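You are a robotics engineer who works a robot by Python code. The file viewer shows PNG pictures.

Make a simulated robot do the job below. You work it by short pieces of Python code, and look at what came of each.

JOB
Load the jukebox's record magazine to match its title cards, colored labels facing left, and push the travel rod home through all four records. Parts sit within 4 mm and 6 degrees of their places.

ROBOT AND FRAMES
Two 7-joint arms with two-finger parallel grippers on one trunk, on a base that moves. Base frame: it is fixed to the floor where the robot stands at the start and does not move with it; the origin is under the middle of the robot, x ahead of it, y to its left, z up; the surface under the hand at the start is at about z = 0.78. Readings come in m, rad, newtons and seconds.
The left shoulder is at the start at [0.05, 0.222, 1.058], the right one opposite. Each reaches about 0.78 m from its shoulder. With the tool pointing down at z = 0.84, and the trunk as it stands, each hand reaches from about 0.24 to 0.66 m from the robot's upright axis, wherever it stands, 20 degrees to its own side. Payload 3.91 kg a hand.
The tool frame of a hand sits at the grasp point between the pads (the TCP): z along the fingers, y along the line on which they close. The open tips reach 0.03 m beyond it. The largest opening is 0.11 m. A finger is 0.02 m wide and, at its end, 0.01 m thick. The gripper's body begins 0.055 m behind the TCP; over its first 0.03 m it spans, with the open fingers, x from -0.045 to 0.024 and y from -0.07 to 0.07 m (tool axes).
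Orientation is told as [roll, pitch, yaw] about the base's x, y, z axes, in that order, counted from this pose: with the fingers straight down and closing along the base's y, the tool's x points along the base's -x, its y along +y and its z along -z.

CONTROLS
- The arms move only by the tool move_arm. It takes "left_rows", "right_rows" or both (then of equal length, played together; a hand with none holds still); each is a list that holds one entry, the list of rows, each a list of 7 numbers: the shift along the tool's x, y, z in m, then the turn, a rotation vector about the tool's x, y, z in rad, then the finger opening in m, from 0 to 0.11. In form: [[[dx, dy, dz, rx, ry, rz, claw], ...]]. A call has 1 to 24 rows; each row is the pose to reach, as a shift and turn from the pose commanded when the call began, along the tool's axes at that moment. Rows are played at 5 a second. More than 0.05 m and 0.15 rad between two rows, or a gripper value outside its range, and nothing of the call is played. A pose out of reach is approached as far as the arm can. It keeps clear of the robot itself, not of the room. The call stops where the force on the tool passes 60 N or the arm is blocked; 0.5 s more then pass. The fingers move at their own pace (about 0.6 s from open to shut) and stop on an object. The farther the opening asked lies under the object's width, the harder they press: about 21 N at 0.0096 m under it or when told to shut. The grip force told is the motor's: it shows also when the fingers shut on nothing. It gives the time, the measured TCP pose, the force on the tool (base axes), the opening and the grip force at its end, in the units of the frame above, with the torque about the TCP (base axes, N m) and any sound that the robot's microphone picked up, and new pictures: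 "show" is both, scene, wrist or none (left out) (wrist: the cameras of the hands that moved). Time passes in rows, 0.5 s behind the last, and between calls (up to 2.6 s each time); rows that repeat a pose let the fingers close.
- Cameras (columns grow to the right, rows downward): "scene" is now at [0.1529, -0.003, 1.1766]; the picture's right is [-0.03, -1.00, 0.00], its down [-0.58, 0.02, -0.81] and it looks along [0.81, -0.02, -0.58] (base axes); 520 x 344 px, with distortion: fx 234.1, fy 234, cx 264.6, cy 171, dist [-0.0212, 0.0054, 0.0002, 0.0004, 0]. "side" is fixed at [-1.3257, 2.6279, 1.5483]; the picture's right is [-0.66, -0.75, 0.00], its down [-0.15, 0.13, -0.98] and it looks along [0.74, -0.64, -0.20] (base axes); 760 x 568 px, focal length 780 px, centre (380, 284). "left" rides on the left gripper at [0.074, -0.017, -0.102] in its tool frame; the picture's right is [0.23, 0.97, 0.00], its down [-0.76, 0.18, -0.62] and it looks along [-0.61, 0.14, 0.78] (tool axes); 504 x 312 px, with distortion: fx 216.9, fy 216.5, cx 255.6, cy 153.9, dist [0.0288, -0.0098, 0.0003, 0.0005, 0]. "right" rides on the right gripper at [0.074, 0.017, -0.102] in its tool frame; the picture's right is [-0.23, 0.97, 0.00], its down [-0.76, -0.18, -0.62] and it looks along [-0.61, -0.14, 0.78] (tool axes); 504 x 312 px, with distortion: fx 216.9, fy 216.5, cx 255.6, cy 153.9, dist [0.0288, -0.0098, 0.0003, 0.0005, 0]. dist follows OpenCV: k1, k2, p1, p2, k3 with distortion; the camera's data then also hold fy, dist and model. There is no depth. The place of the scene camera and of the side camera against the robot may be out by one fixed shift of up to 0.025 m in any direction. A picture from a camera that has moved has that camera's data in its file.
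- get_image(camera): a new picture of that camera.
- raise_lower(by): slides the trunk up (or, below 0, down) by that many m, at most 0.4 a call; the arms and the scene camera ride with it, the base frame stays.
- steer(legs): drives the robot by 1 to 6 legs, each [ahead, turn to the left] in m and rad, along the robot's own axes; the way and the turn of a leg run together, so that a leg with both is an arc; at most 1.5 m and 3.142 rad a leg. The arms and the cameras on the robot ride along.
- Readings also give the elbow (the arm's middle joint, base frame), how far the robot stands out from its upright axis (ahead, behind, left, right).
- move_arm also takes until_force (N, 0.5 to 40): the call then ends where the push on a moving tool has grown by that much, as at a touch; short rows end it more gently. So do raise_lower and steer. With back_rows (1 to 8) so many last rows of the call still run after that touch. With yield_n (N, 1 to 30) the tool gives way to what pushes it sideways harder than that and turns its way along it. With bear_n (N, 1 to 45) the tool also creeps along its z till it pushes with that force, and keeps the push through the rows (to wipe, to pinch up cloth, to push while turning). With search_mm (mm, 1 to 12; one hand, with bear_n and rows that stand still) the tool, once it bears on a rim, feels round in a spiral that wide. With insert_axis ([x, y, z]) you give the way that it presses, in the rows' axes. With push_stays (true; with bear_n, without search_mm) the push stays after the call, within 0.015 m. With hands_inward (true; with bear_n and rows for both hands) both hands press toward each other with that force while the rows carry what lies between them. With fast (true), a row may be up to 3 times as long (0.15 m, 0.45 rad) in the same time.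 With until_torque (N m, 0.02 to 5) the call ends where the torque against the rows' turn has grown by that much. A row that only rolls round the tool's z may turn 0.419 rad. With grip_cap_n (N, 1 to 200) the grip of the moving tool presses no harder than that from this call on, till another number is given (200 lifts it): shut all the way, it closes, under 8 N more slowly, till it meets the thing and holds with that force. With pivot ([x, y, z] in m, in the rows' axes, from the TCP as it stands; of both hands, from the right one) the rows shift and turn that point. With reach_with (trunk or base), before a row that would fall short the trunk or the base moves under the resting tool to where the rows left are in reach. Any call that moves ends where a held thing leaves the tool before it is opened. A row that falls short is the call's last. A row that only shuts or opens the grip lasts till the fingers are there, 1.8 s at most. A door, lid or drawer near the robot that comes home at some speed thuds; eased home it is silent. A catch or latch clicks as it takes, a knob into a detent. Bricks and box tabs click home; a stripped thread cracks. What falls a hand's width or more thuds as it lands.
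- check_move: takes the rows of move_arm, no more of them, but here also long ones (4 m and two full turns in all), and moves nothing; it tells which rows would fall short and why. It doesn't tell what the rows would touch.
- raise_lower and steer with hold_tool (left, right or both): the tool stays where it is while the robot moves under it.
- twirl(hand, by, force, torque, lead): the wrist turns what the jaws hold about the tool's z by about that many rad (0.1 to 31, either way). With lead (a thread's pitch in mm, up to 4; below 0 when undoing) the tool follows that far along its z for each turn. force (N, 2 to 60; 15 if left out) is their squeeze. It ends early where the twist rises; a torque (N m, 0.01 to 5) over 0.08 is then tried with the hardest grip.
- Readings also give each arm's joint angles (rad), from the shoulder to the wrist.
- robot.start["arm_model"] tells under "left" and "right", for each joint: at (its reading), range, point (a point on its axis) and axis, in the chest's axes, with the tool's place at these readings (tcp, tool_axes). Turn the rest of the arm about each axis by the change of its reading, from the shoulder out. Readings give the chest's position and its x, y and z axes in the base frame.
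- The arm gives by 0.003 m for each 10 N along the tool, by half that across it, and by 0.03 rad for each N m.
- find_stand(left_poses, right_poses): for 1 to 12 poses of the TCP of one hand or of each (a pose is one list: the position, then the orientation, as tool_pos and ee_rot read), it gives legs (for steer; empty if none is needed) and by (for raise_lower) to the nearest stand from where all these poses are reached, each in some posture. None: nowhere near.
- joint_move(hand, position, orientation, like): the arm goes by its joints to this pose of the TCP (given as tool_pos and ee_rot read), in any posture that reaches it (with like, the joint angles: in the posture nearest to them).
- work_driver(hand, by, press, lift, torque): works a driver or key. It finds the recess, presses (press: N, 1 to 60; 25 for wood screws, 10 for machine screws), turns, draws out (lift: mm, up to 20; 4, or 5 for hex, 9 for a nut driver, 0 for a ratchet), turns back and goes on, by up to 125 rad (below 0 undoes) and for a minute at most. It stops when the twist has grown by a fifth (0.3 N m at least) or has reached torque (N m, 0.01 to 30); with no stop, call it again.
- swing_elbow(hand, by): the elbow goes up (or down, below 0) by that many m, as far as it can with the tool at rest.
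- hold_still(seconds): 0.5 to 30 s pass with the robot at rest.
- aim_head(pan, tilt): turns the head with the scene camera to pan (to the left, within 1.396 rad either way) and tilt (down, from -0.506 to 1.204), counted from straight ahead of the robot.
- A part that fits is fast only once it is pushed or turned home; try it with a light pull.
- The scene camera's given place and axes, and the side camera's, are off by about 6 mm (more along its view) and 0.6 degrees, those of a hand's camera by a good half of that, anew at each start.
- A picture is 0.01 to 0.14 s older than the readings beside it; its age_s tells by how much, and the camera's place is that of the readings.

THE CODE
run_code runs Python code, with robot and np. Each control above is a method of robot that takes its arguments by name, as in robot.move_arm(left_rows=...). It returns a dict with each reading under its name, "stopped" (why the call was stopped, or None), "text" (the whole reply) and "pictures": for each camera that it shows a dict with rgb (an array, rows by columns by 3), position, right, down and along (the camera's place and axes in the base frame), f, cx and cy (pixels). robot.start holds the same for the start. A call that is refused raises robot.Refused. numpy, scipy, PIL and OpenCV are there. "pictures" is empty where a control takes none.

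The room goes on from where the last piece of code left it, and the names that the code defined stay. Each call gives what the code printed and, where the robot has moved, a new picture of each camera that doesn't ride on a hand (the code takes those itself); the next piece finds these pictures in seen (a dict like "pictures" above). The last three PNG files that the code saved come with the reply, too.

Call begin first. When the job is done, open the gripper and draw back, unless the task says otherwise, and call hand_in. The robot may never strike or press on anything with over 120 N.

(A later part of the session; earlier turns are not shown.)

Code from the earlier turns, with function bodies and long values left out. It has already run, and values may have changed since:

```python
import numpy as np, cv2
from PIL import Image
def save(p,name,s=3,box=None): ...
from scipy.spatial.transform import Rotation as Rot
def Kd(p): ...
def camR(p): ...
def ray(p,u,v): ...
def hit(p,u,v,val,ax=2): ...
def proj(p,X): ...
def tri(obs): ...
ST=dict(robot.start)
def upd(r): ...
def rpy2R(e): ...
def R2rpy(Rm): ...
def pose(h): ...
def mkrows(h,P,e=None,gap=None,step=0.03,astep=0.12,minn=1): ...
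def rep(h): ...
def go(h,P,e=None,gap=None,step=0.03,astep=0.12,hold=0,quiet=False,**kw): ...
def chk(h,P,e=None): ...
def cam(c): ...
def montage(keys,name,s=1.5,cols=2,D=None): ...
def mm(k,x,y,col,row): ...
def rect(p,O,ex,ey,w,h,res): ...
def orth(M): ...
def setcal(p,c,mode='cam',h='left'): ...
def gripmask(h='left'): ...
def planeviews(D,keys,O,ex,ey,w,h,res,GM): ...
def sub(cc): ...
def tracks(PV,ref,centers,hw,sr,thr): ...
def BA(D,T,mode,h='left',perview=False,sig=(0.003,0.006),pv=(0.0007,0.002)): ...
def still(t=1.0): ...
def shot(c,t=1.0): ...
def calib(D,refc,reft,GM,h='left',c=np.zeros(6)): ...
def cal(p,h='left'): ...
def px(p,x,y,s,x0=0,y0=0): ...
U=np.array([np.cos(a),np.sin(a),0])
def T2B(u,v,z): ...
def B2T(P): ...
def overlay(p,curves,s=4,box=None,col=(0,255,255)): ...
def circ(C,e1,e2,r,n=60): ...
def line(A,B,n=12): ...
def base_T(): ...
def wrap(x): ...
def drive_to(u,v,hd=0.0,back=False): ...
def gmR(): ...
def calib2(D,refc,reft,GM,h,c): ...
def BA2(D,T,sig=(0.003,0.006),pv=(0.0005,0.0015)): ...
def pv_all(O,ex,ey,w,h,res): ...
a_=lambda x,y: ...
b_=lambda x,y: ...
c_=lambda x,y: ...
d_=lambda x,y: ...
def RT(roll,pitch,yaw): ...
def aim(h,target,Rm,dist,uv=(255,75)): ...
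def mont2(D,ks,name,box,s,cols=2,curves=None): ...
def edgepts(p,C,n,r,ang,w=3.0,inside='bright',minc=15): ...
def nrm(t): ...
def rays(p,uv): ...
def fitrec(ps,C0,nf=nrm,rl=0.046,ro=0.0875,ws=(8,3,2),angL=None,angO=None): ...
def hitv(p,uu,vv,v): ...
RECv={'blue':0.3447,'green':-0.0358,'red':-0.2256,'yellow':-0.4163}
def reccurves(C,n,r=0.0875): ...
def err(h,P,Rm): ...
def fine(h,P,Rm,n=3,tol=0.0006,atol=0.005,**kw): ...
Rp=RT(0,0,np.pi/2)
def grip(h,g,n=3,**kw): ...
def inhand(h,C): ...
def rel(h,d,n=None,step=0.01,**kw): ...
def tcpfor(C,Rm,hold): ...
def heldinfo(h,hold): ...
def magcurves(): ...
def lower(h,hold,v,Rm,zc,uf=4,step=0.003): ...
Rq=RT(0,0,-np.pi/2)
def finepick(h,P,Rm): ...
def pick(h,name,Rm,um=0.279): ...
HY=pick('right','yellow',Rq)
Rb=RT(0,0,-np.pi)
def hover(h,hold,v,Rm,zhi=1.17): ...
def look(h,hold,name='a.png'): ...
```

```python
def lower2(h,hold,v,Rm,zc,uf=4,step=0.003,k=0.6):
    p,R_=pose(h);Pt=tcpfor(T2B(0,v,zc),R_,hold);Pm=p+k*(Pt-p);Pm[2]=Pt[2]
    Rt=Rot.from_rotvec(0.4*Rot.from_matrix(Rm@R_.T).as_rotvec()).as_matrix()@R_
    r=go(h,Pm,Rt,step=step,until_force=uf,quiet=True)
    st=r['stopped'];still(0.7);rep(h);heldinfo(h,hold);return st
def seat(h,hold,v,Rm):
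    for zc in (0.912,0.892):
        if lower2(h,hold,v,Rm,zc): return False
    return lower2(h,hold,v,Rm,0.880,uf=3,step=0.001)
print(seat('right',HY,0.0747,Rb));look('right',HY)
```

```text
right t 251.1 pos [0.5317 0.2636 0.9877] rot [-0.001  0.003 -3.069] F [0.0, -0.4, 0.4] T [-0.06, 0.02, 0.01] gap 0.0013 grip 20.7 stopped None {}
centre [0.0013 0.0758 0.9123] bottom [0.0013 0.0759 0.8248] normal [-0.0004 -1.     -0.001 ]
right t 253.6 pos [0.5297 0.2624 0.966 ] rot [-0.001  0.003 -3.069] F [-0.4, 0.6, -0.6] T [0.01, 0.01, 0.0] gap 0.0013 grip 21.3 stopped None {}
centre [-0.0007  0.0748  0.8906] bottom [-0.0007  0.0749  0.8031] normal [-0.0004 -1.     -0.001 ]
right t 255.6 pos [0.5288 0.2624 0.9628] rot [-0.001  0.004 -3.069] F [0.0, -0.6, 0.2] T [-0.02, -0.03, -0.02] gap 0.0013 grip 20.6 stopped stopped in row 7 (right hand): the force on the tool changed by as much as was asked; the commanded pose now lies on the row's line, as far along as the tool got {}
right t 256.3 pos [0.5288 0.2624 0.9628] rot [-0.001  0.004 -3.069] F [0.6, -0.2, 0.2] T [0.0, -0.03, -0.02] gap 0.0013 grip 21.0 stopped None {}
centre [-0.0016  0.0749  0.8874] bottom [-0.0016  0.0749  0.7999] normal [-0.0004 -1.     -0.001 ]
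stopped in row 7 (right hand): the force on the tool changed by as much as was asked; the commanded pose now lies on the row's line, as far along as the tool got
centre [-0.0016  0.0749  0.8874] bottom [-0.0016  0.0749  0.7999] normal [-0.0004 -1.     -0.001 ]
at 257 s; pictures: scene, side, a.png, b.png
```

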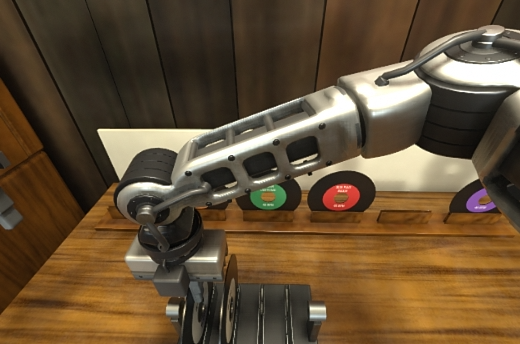

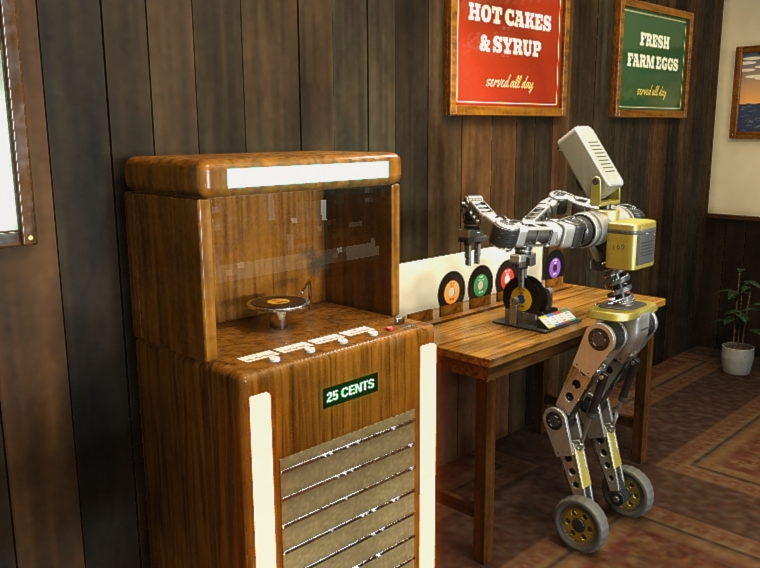

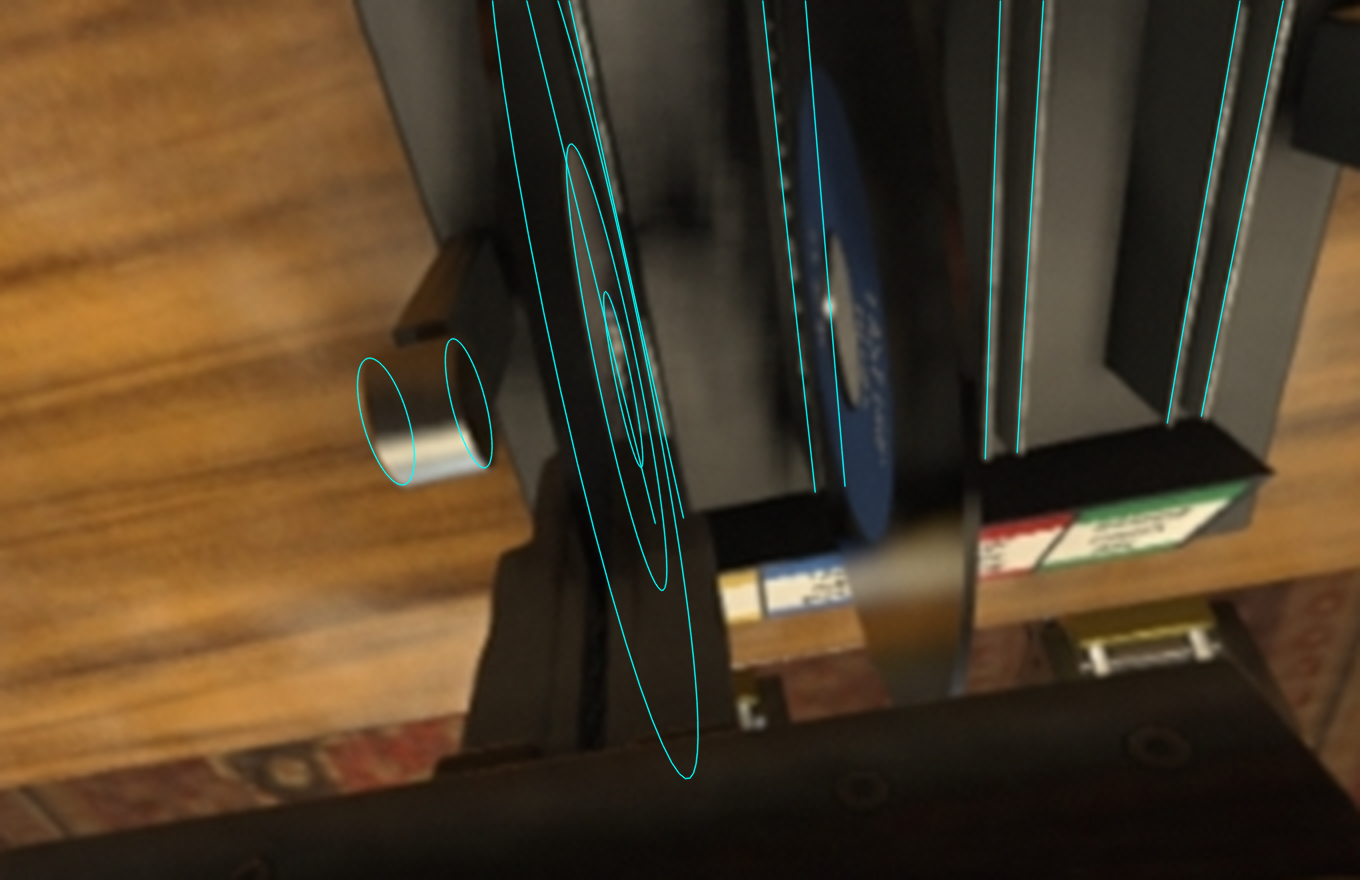

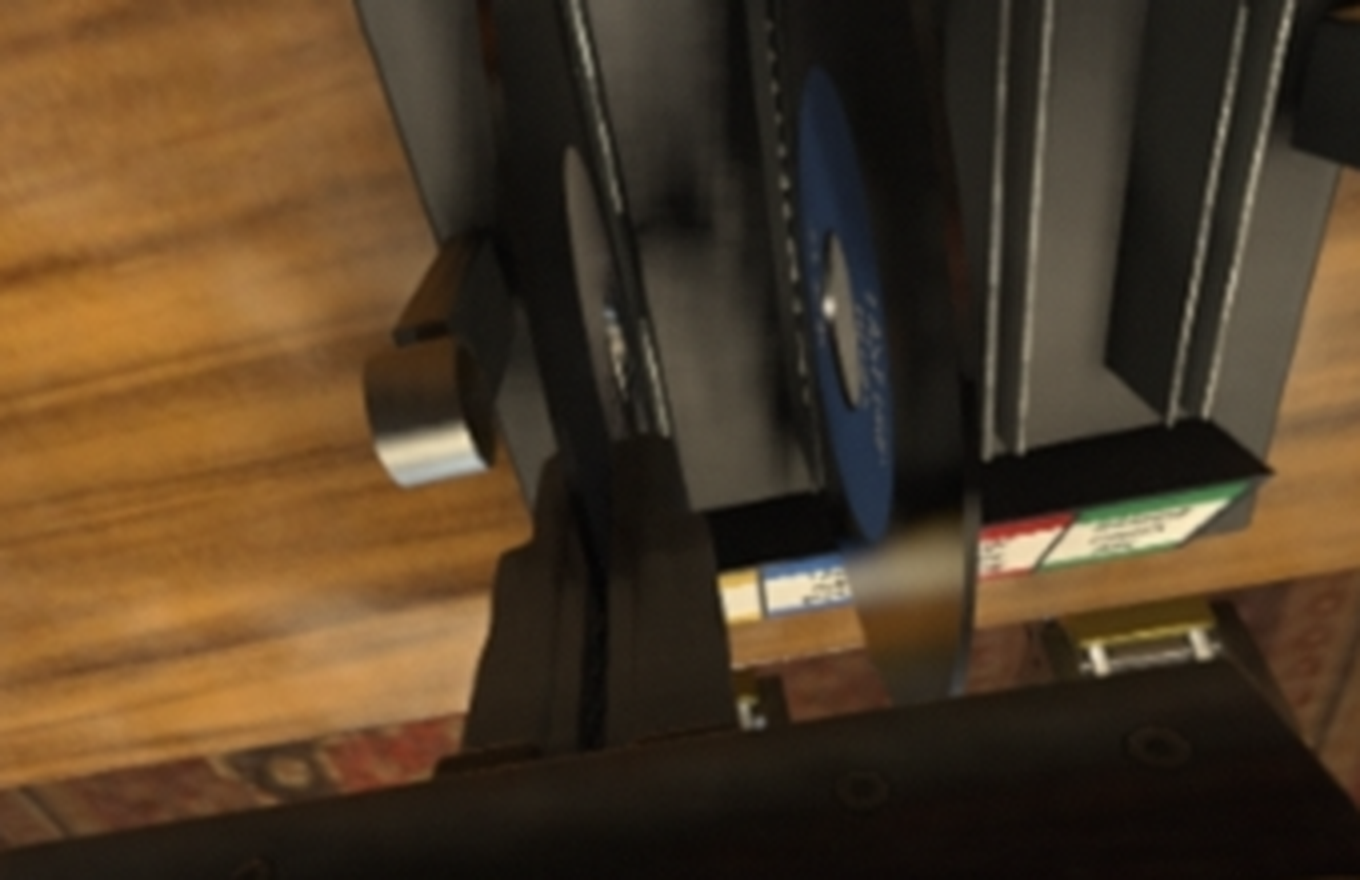

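```python
def release(h):
    grip(h,0.008,3);grip(h,0.02,3);rel(h,(0,0,0.10),step=0.012)
release('right')
go('right',T2B(0.12,-0.2,1.08),Rq,gap=0.04)
go('right',T2B(0.279,RECv['red'],1.03),Rq)
p=cal(shot('right'),'right');rep('right')
Image.fromarray(overlay(p,reccurves(T2B(0.2805,RECv['red'],0.886),U),4,(100,0,440,220))).save('a.png')
```

```text
right t 257.8 pos [0.5291 0.2624 0.9628] rot [-0.002 -0.006 -3.068] F [-0.7, -0.8, -0.1] T [0.0, 0.0, -0.02] gap 0.0075 grip 0.0 stopped None {}
right t 258.9 pos [0.5291 0.2624 0.9628] rot [-0.002 -0.004 -3.068] F [0.8, -0.4, -0.1] T [-0.01, 0.02, 0.02] gap 0.0204 grip 0.1 stopped None {}
right t 261.1 pos [0.5289 0.2615 1.0617] rot [-0.002 -0.007 -3.066] F [-0.2, 0.2, -0.4] T [0.0, 0.0, 0.0] gap 0.0204 grip 0.1 stopped None {}
right t 264.4 pos [ 0.6708 -0.0021  1.0821] rot [ 0.003 -0.003 -1.499] F [-0.2, 0.4, -1.0] T [0.04, -0.01, 0.0] gap 0.0403 grip 0.0 stopped None {}
right t 266.0 pos [ 0.83   -0.0184  1.0291] rot [-0.001 -0.001 -1.5  ] F [-0.2, -0.2, -0.6] T [0.01, -0.01, 0.03] gap 0.0403 grip 0.0 stopped None {}
right t 267.0 pos [ 0.8298 -0.0184  1.0294] rot [ 0.001 -0.003 -1.503] F [0.7, 0.3, 0.0] T [0.02, -0.03, 0.0] gap 0.0403 grip 0.1 stopped None {}
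at 267 s; pictures: scene, side, a.png
```

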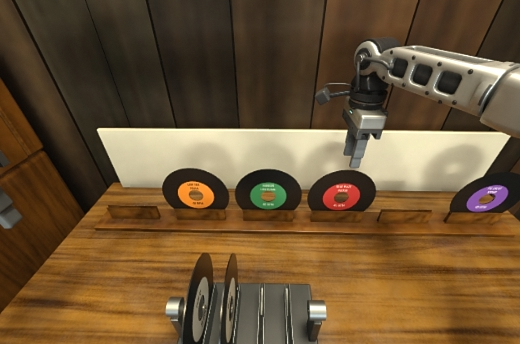

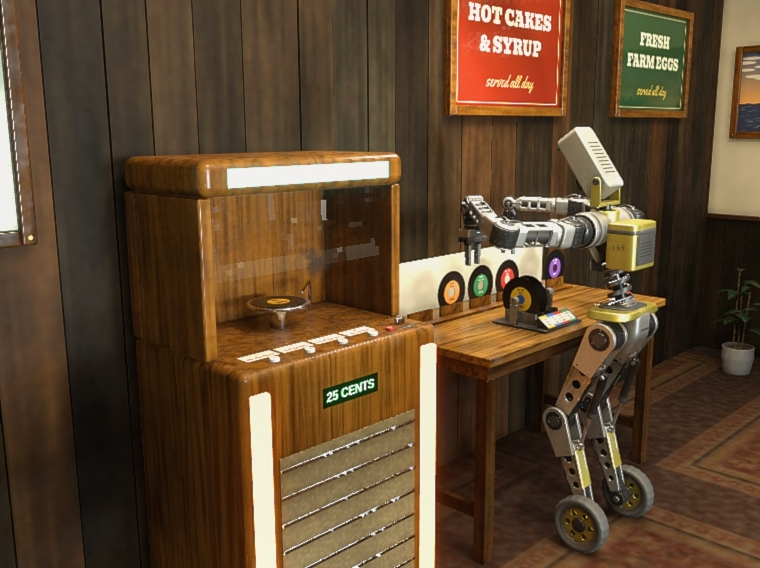

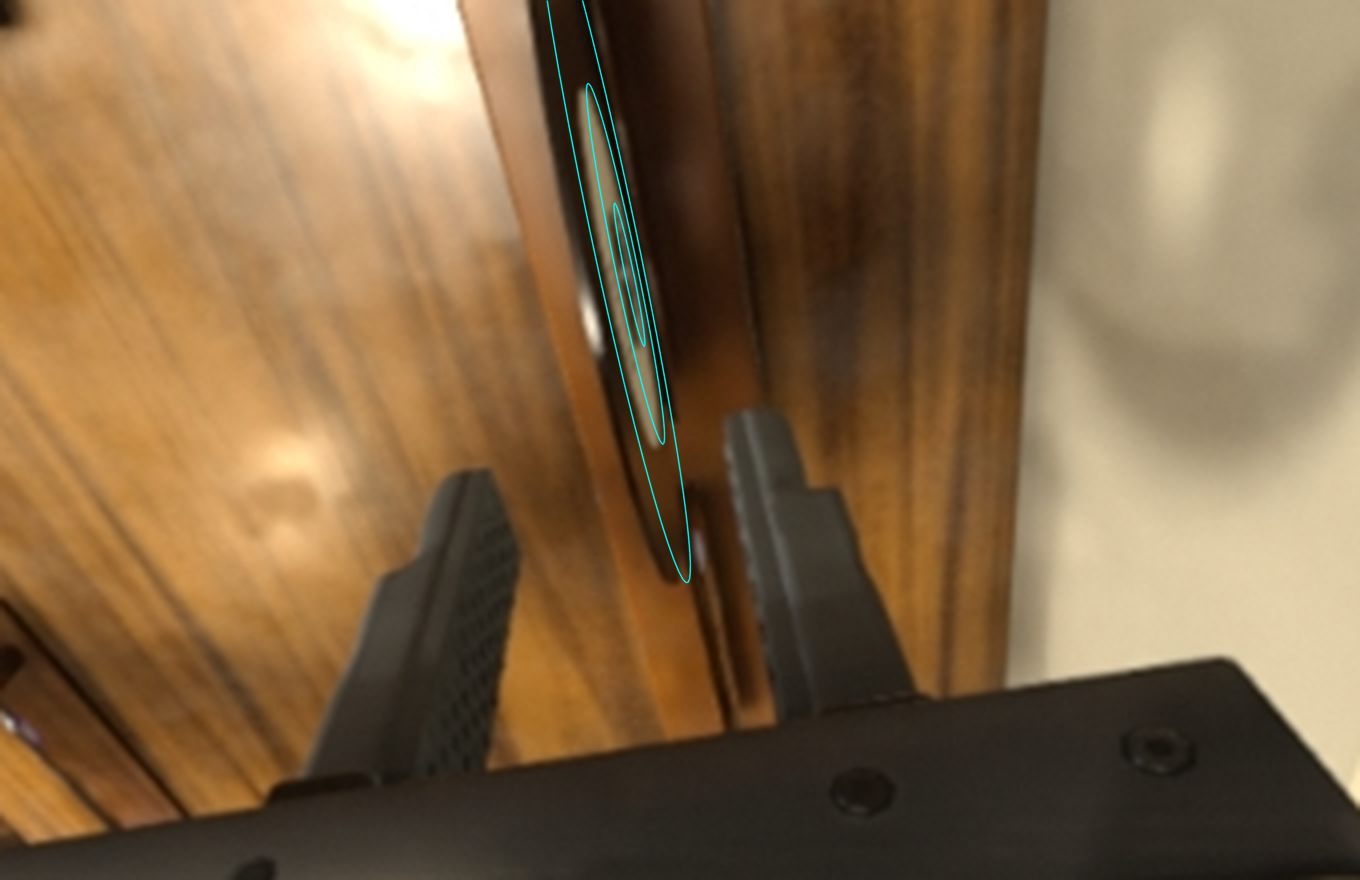

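```python
HR=pick('right','red',Rq,um=0.278)
```

```text
right t 270.1 pos [ 0.8312 -0.0149  0.9609] rot [ 0.001 -0.003 -1.503] F [1.0, -0.2, -0.1] T [-0.01, 0.0, 0.02] gap 0.0302 grip 0.1 stopped None {}
err [-0.8 -1.9  0.2] [3. 1. 5.]
right t 271.7 pos [ 0.8312 -0.015   0.961 ] rot [ 0.003  0.001 -1.496] F [-0.2, -0.3, 0.7] T [-0.03, 0.01, 0.0] gap 0.0084 grip 0.0 stopped None {}
right t 272.9 pos [ 0.8312 -0.0149  0.961 ] rot [ 0.005  0.001 -1.496] F [1.0, -0.2, 0.3] T [0.01, -0.04, 0.0] gap 0.0016 grip 20.7 stopped None {}
right t 273.6 pos [ 0.8312 -0.015   0.961 ] rot [ 0.003  0.001 -1.496] F [-0.1, -0.1, -0.4] T [0.01, -0.04, -0.01] gap 0.0016 grip 21.0 stopped None {}
hold [-0.0017 -0.001   0.075 ]
right t 276.8 pos [ 0.8313 -0.0174  1.032 ] rot [ 0.005  0.001 -1.496] F [0.0, 0.9, -0.5] T [0.01, -0.01, -0.02] gap 0.0016 grip 20.6 stopped None {}
right t 277.5 pos [ 0.8314 -0.0175  1.0316] rot [ 0.003  0.001 -1.496] F [-0.2, -0.4, -0.6] T [0.01, -0.02, 0.02] gap 0.0016 grip 21.1 stopped None {}
at 278 s; pictures: scene, side, a.png
```

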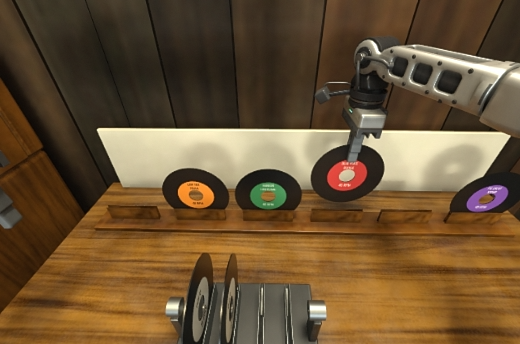

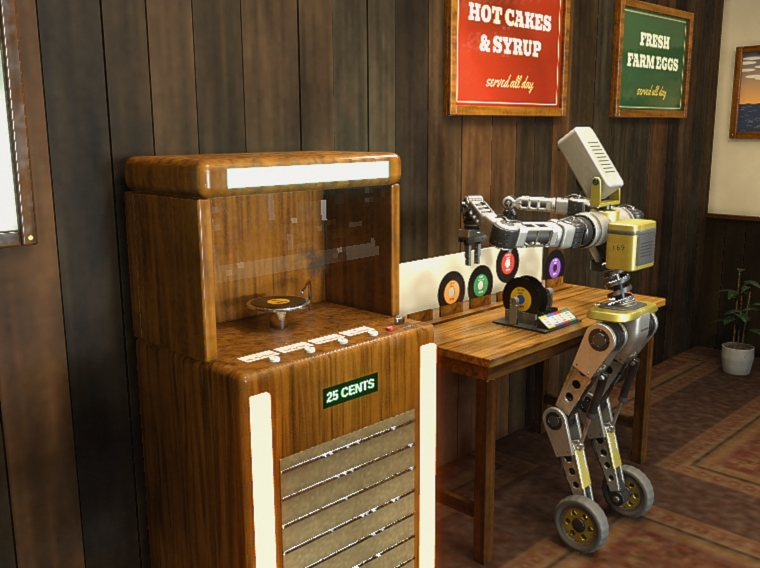

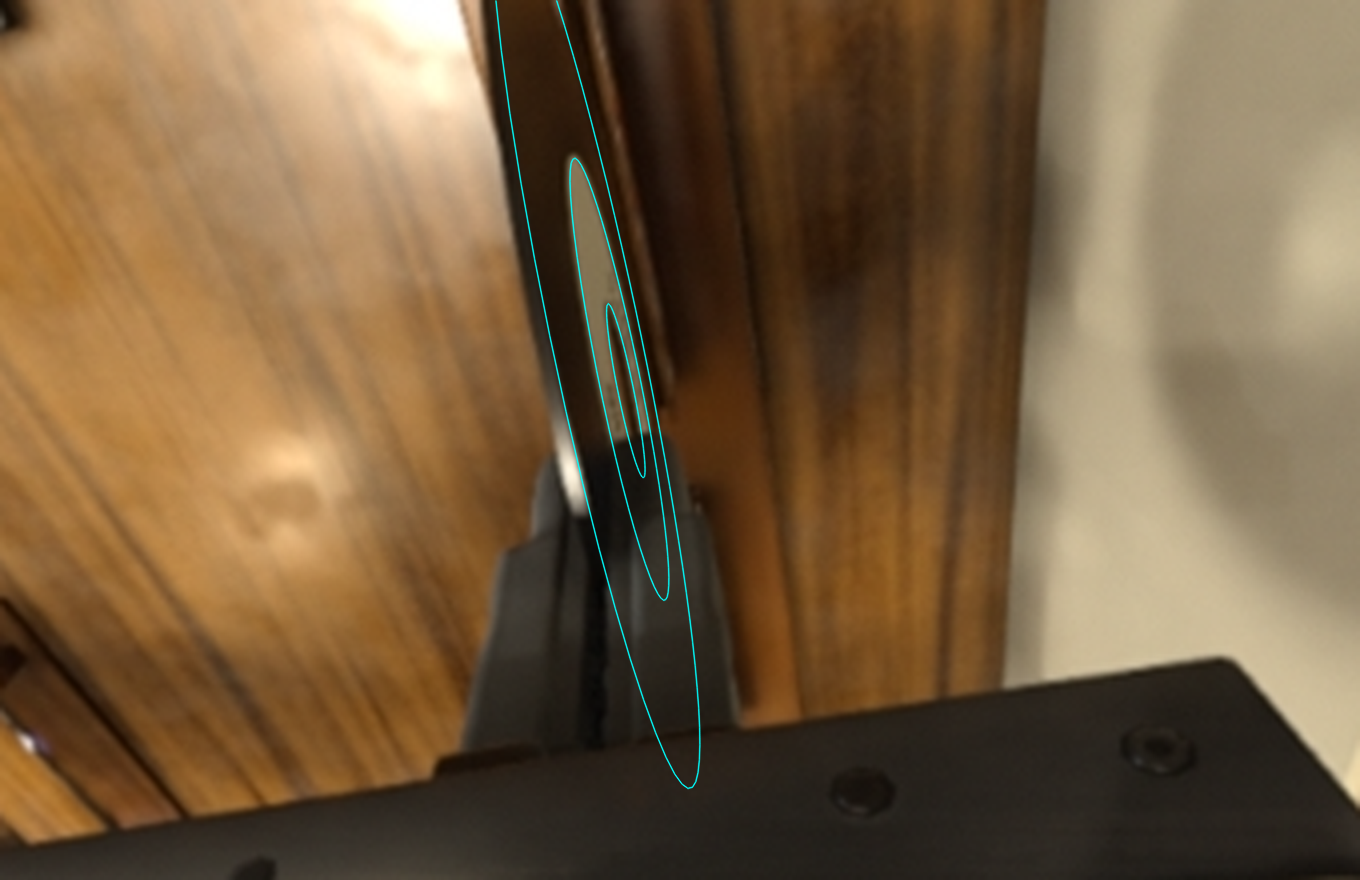

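```python
go('right',T2B(0.14,-0.23,1.10),Rq,step=0.025)
go('right',T2B(0.08,-0.2,1.12),Rb,step=0.02,astep=0.1)
hover('right',HR,-0.0257,Rb,zhi=1.12)
```

```text
right t 279.4 pos [ 0.6926 -0.0297  1.1013] rot [ 0.001 -0.001 -1.496] F [0.6, 0.0, -0.6] T [-0.01, 0.01, -0.01] gap 0.0016 grip 21.0 stopped None {}
right t 283.1 pos [ 0.6323 -0.0046  1.1198] rot [-0.002 -0.002 -3.071] F [0.1, 0.9, 0.6] T [0.02, 0.0, -0.01] gap 0.0016 grip 21.4 stopped None {}
right t 285.4 pos [0.5999 0.1662 1.1211] rot [-0.002 -0.002 -3.071] F [0.0, 0.0, -0.6] T [0.03, 0.01, 0.0] gap 0.0016 grip 20.6 stopped None {}
right t 288.6 pos [0.5595 0.1632 1.0624] rot [ 0.    -0.002 -3.064] F [-0.3, -0.9, 0.3] T [-0.02, 0.0, -0.02] gap 0.0016 grip 20.7 stopped None {}
right t 291.3 pos [0.5401 0.1608 1.0085] rot [-0.002 -0.001 -3.072] F [0.1, -0.3, 0.1] T [0.02, -0.04, 0.02] gap 0.0016 grip 21.3 stopped None {}
err [ 0.5  1.6 -1.6] [-2. -1.  3.]
err [-0.2  0.3 -0. ] [-2. -1.  3.]
centre [ 0.0002 -0.026   0.932 ] bottom [ 0.0002 -0.0258  0.8445] normal [-0.0034 -1.     -0.002 ]
at 294 s; pictures: scene, side, a.png, b.png
```

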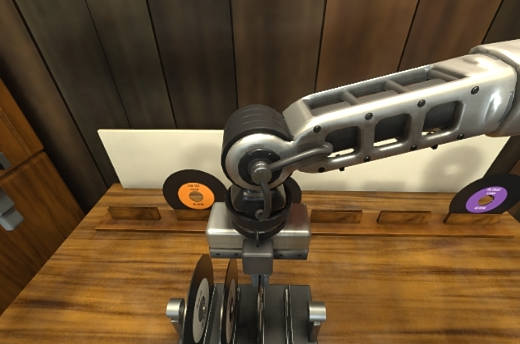

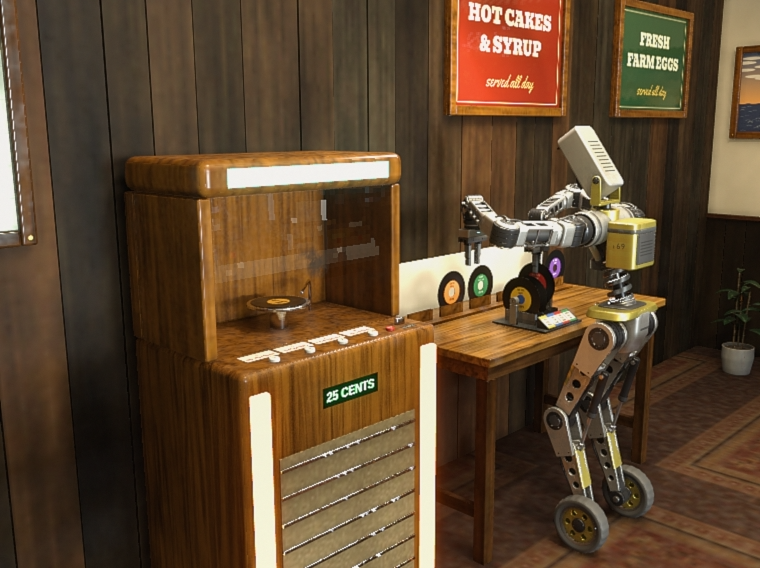

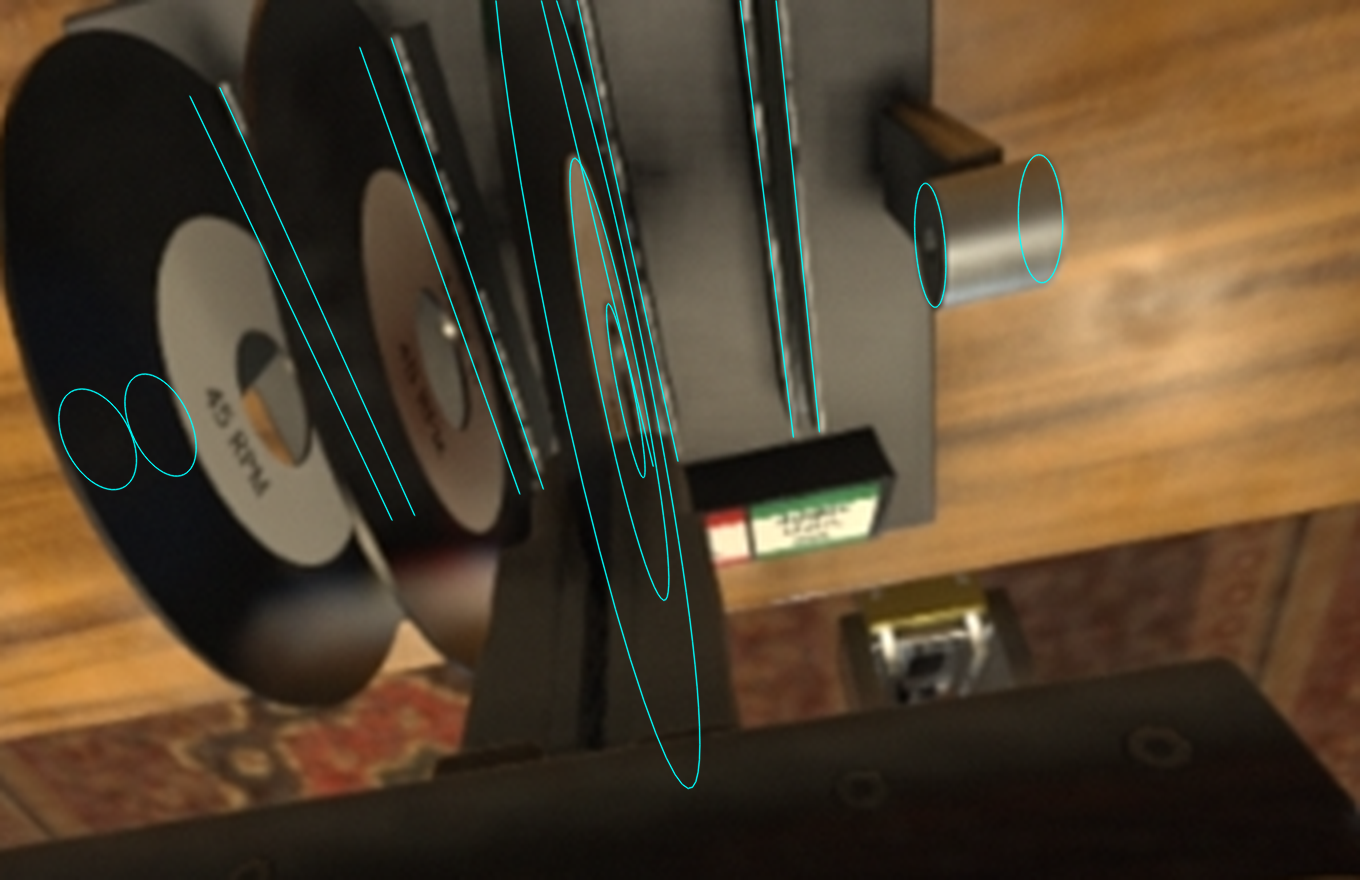

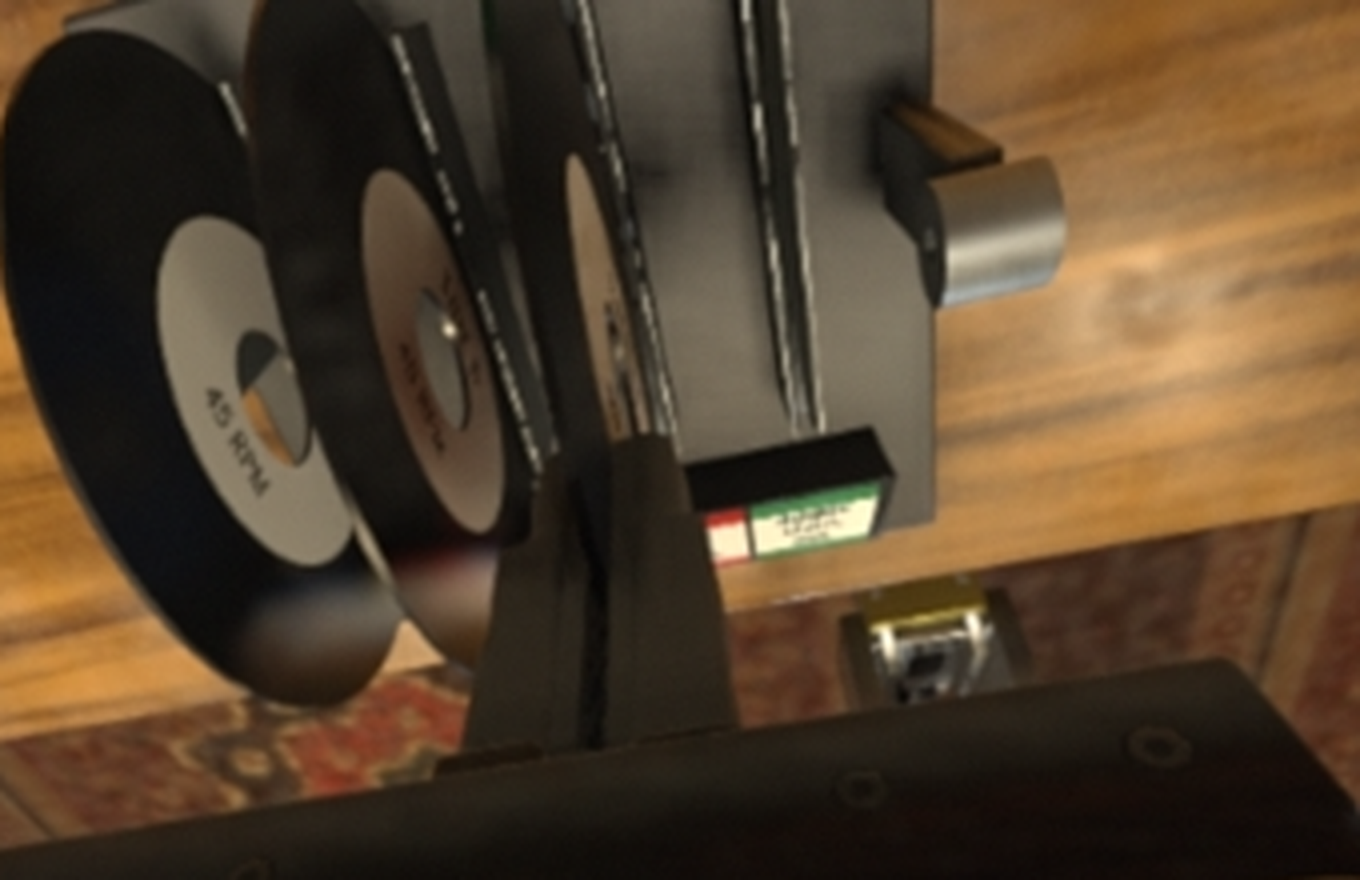

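```python
st=seat('right',HR,-0.0257,Rb);print(st)
C,n=heldinfo('right',HR);c=B2T(C)
if st and c[2]<0.8895 and abs(c[0])<0.004:
    release('right')
    go('right',T2B(0.12,-0.15,1.08),Rq,gap=0.04)
    print(chk('right',T2B(0.279,RECv['green'],1.03),Rq),chk('right',T2B(0.279,RECv['green'],0.96),Rq),ST['chest position'])
```

```text
right t 296.4 pos [0.5407 0.1643 0.9877] rot [-0.001  0.007 -3.064] F [-0.2, -0.4, -0.7] T [-0.08, 0.0, -0.01] gap 0.0016 grip 21.4 stopped None {}
centre [ 0.0009 -0.0239  0.9127] bottom [ 0.0009 -0.0238  0.8252] normal [ 0.0046 -1.     -0.001 ]
right t 299.0 pos [0.5407 0.1631 0.9667] rot [ 0.001 -0.001 -3.072] F [0.6, -0.5, 0.0] T [-0.03, -0.01, 0.0] gap 0.0016 grip 20.9 stopped None {}
centre [ 0.0002 -0.0252  0.8917] bottom [ 0.0002 -0.0253  0.8042] normal [-0.0034 -1.      0.001 ]
right t 301.1 pos [0.5409 0.164  0.961 ] rot [ 0.001 -0.001 -3.072] F [0.2, -0.8, 0.1] T [-0.01, 0.03, -0.01] gap 0.0016 grip 20.5 stopped stopped in row 8 (right hand): the force on the tool changed by as much as was asked; the commanded pose now lies on the row's line, as far along as the tool got {}
right t 301.8 pos [0.5409 0.164  0.961 ] rot [ 0.001 -0.001 -3.072] F [-1.1, 0.5, 0.9] T [0.01, -0.04, 0.05] gap 0.0016 grip 20.9 stopped None {}
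centre [ 0.0005 -0.0243  0.886 ] bottom [ 0.0005 -0.0244  0.7985] normal [-0.0034 -1.      0.001 ]
stopped in row 8 (right hand): the force on the tool changed by as much as was asked; the commanded pose now lies on the row's line, as far along as the tool got
centre [ 0.0005 -0.0243  0.886 ] bottom [ 0.0005 -0.0244  0.7985] normal [-0.0034 -1.      0.001 ]
right t 302.8 pos [0.5416 0.1625 0.9603] rot [ 0.001 -0.001 -3.072] F [1.1, -0.2, 0.9] T [0.0, 0.01, 0.03] gap 0.0072 grip 0.0 stopped None {}
right t 303.8 pos [0.5416 0.1624 0.9603] rot [ 0.001 -0.001 -3.062] F [-0.8, -0.6, -0.2] T [0.0, -0.01, 0.0] gap 0.0201 grip 0.0 stopped None {}
right t 306.1 pos [0.5407 0.1627 1.0617] rot [ 0.001  0.001 -3.062] F [-0.1, -0.5, -0.3] T [-0.04, 0.02, 0.0] gap 0.0201 grip 0.0 stopped None {}
right t 309.2 pos [0.6677 0.0448 1.0801] rot [-0.001 -0.001 -1.499] F [-0.5, 0.7, -0.6] T [-0.03, 0.01, -0.01] gap 0.0402 grip 0.1 stopped None {}
every row is in reach every row is in reach [0.2193, 0.1384, 1.1858]
at 309 s; pictures: scene, side
```

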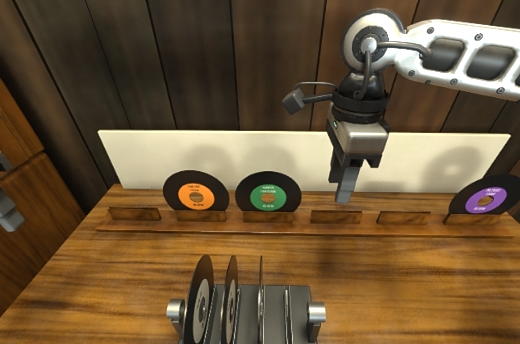

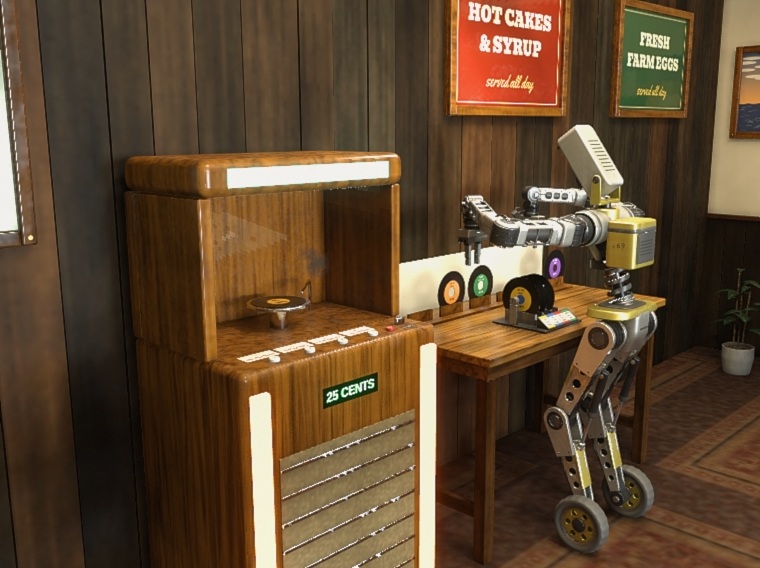

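```python
go('right',T2B(0.03,-0.33,1.10),RT(0,0,-0.6))
go('left',T2B(0.03,0.25,1.10),RT(0,0,0))
r=upd(robot.steer(legs=[[-0.09,0],[0,0.6],[-0.25,0],[0,-0.604]]));print(r['stopped'],base_T())
u0,v0,h0=base_T()
r=upd(robot.steer(legs=[[float(-0.325-u0),0]]));print(r['stopped'],base_T())
for z in(0.961,1.04): print(chk('left',T2B(0.279,RECv['green'],z),Rp))
```

```text
right t 311.5 pos [ 0.5895 -0.1356  1.0997] rot [ 0.001 -0.005 -0.533] F [-0.6, -0.5, 0.3] T [0.05, 0.02, -0.02] gap 0.0402 grip 0.0 stopped None {}
left t 312.6 pos [0.5499 0.4386 1.1021] rot [-0.001  0.001  0.075] F [1.0, -0.3, -0.7] T [0.02, -0.02, -0.01] gap 0.0401 grip 0.1 stopped None {}
None (np.float64(-0.6205945517605618), np.float64(-0.17381260344803703), 0.020000000000000004)
None (np.float64(-0.31829075901380904), np.float64(-0.16834662769540432), 0.019000000000000003)
every row is in reach
every row is in reach
at 320 s; pictures: scene, side
```

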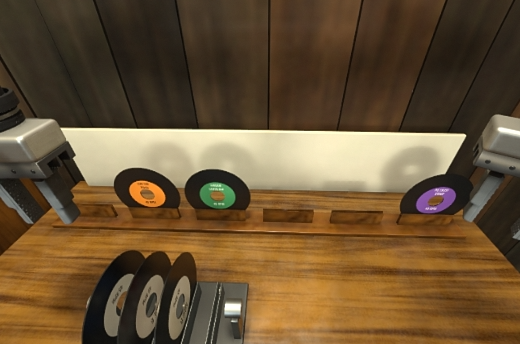

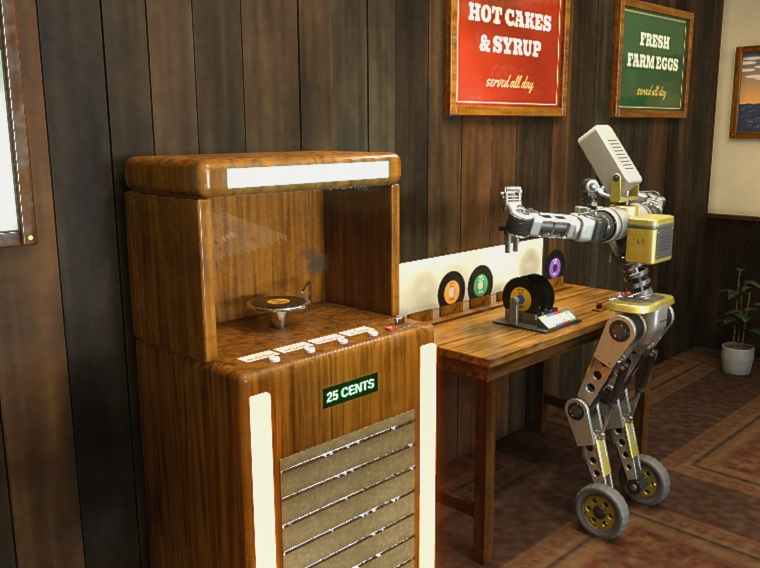

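```python
go('left',T2B(0.16,-0.02,1.08),Rp,gap=0.04)
go('left',T2B(0.279,RECv['green'],1.03),Rp)
p=cal(shot('left'));rep('left')
Image.fromarray(overlay(p,reccurves(T2B(0.2805,RECv['green'],0.886),U),4,(100,0,440,220))).save('a.png')
```

```text
left t 323.5 pos [0.6955 0.1805 1.0829] rot [-0.002 -0.003  1.641] F [-0.5, 1.0, 0.1] T [0.03, -0.04, 0.03] gap 0.0401 grip 0.0 stopped None {}
left t 325.0 pos [0.8189 0.1719 1.0299] rot [-0.002 -0.002  1.647] F [-0.4, -0.2, -0.5] T [0.02, -0.03, 0.02] gap 0.0401 grip 0.1 stopped None {}
left t 326.0 pos [0.8191 0.1717 1.0299] rot [-0.003 -0.001  1.649] F [0.7, -0.2, -0.2] T [0.01, 0.03, -0.03] gap 0.0401 grip 0.0 stopped None {}
at 326 s; pictures: scene, side, a.png
```

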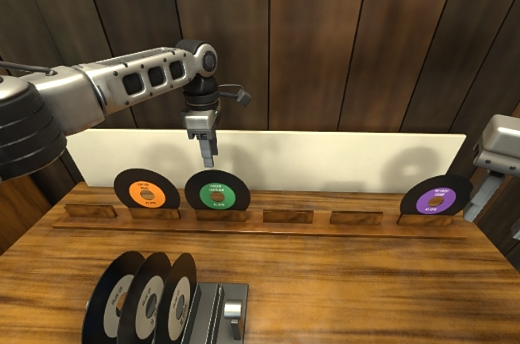

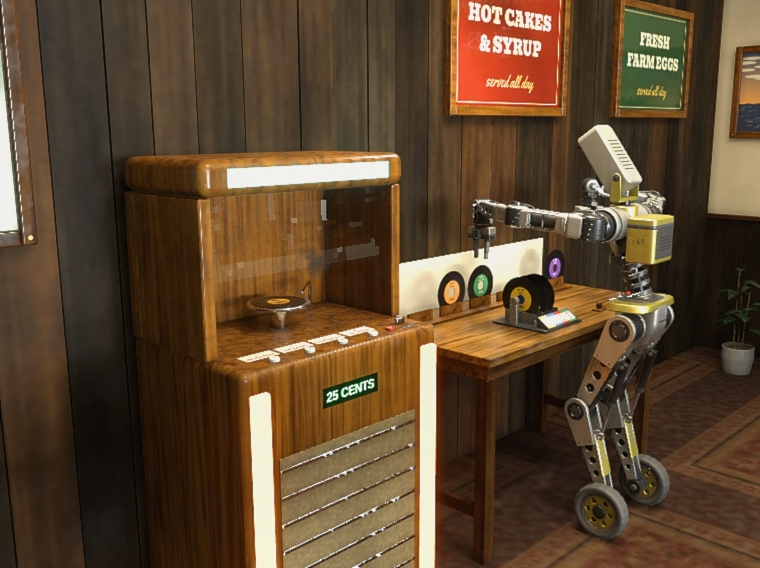

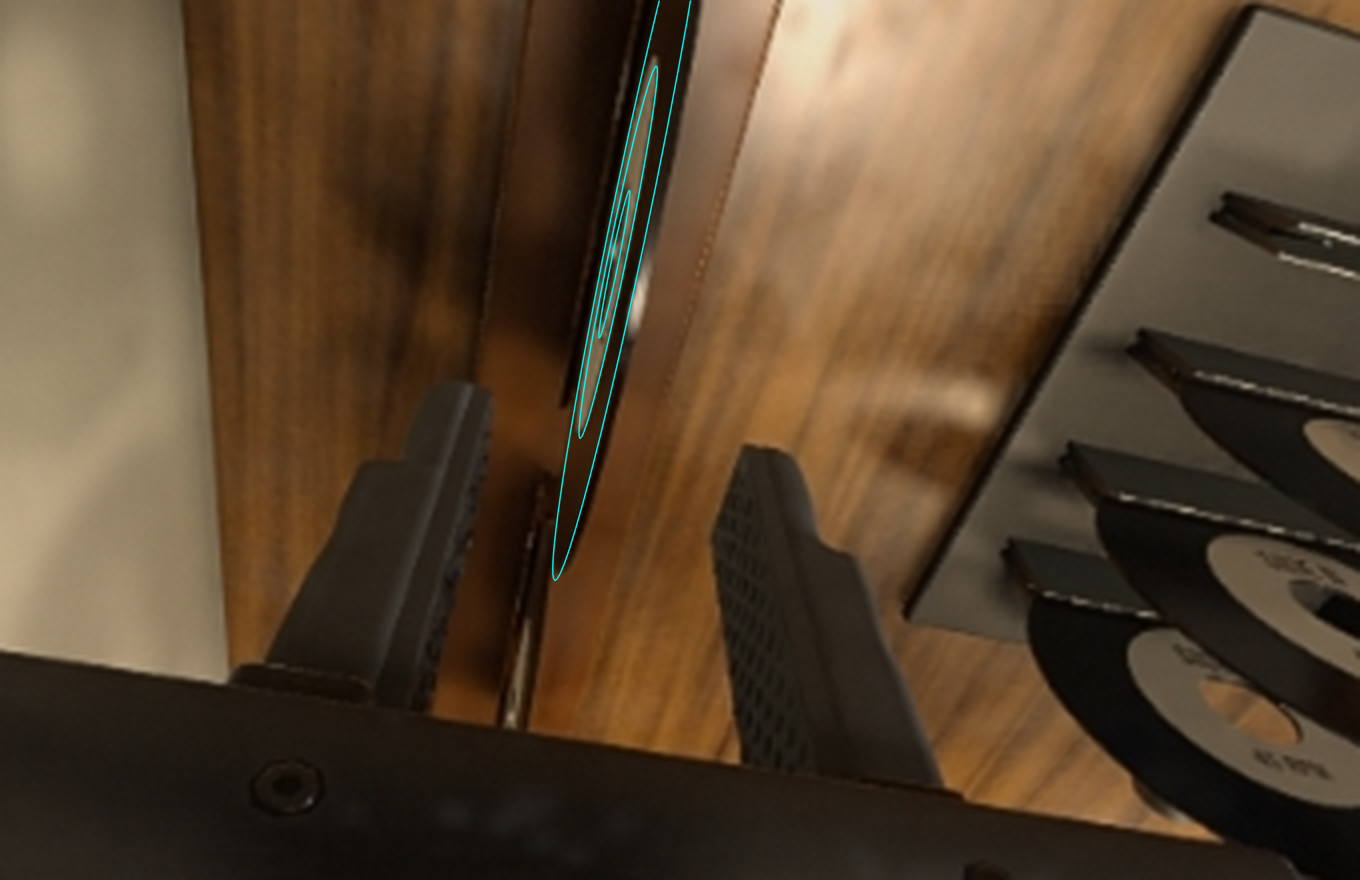

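```python
RECv['green']=-0.0368
HG=pick('left','green',Rp,um=0.2792)
```

```text
left t 329.1 pos [0.8169 0.1725 0.9596] rot [-0.001  0.006  1.64 ] F [-1.1, 0.1, 0.5] T [-0.01, 0.02, 0.01] gap 0.0304 grip 0.1 stopped None {}
err [ 1.2 -0.6  1.3] [7. 4. 6.]
err [0.9 0.2 0.6] [-2. -6. -3.]
err [0.9 0.2 0.6] [-2. -6. -3.]
err [-1.3  0.8 -0.8] [-2.  2.  8.]
err [-0.1 -0.5 -0.2] [ 8.  2. -5.]
left t 335.3 pos [0.8181 0.1722 0.9612] rot [-0.002  0.008  1.649] F [0.7, 0.0, -0.4] T [-0.02, 0.0, -0.02] gap 0.0085 grip 0.1 stopped None {}
left t 336.5 pos [0.818  0.1722 0.9612] rot [-0.002  0.008  1.649] F [0.1, 0.0, -0.3] T [0.04, 0.02, 0.04] gap 0.0016 grip 21.1 stopped None {}
left t 337.2 pos [0.818  0.1722 0.9612] rot [-0.002  0.008  1.649] F [-0.5, -0.6, 0.1] T [-0.01, -0.01, 0.02] gap 0.0016 grip 20.9 stopped None {}
hold [-0.0001  0.0002  0.0752]
left t 340.5 pos [0.8175 0.1716 1.0299] rot [-0.002  0.008  1.649] F [-0.2, -0.5, 0.5] T [0.0, 0.01, 0.01] gap 0.0016 grip 21.1 stopped None {}
left t 341.2 pos [0.8176 0.1717 1.03  ] rot [-0.002  0.008  1.649] F [0.7, 0.3, -0.7] T [0.01, 0.0, -0.01] gap 0.0016 grip 21.4 stopped None {}
at 341 s; pictures: scene, side, a.png
```

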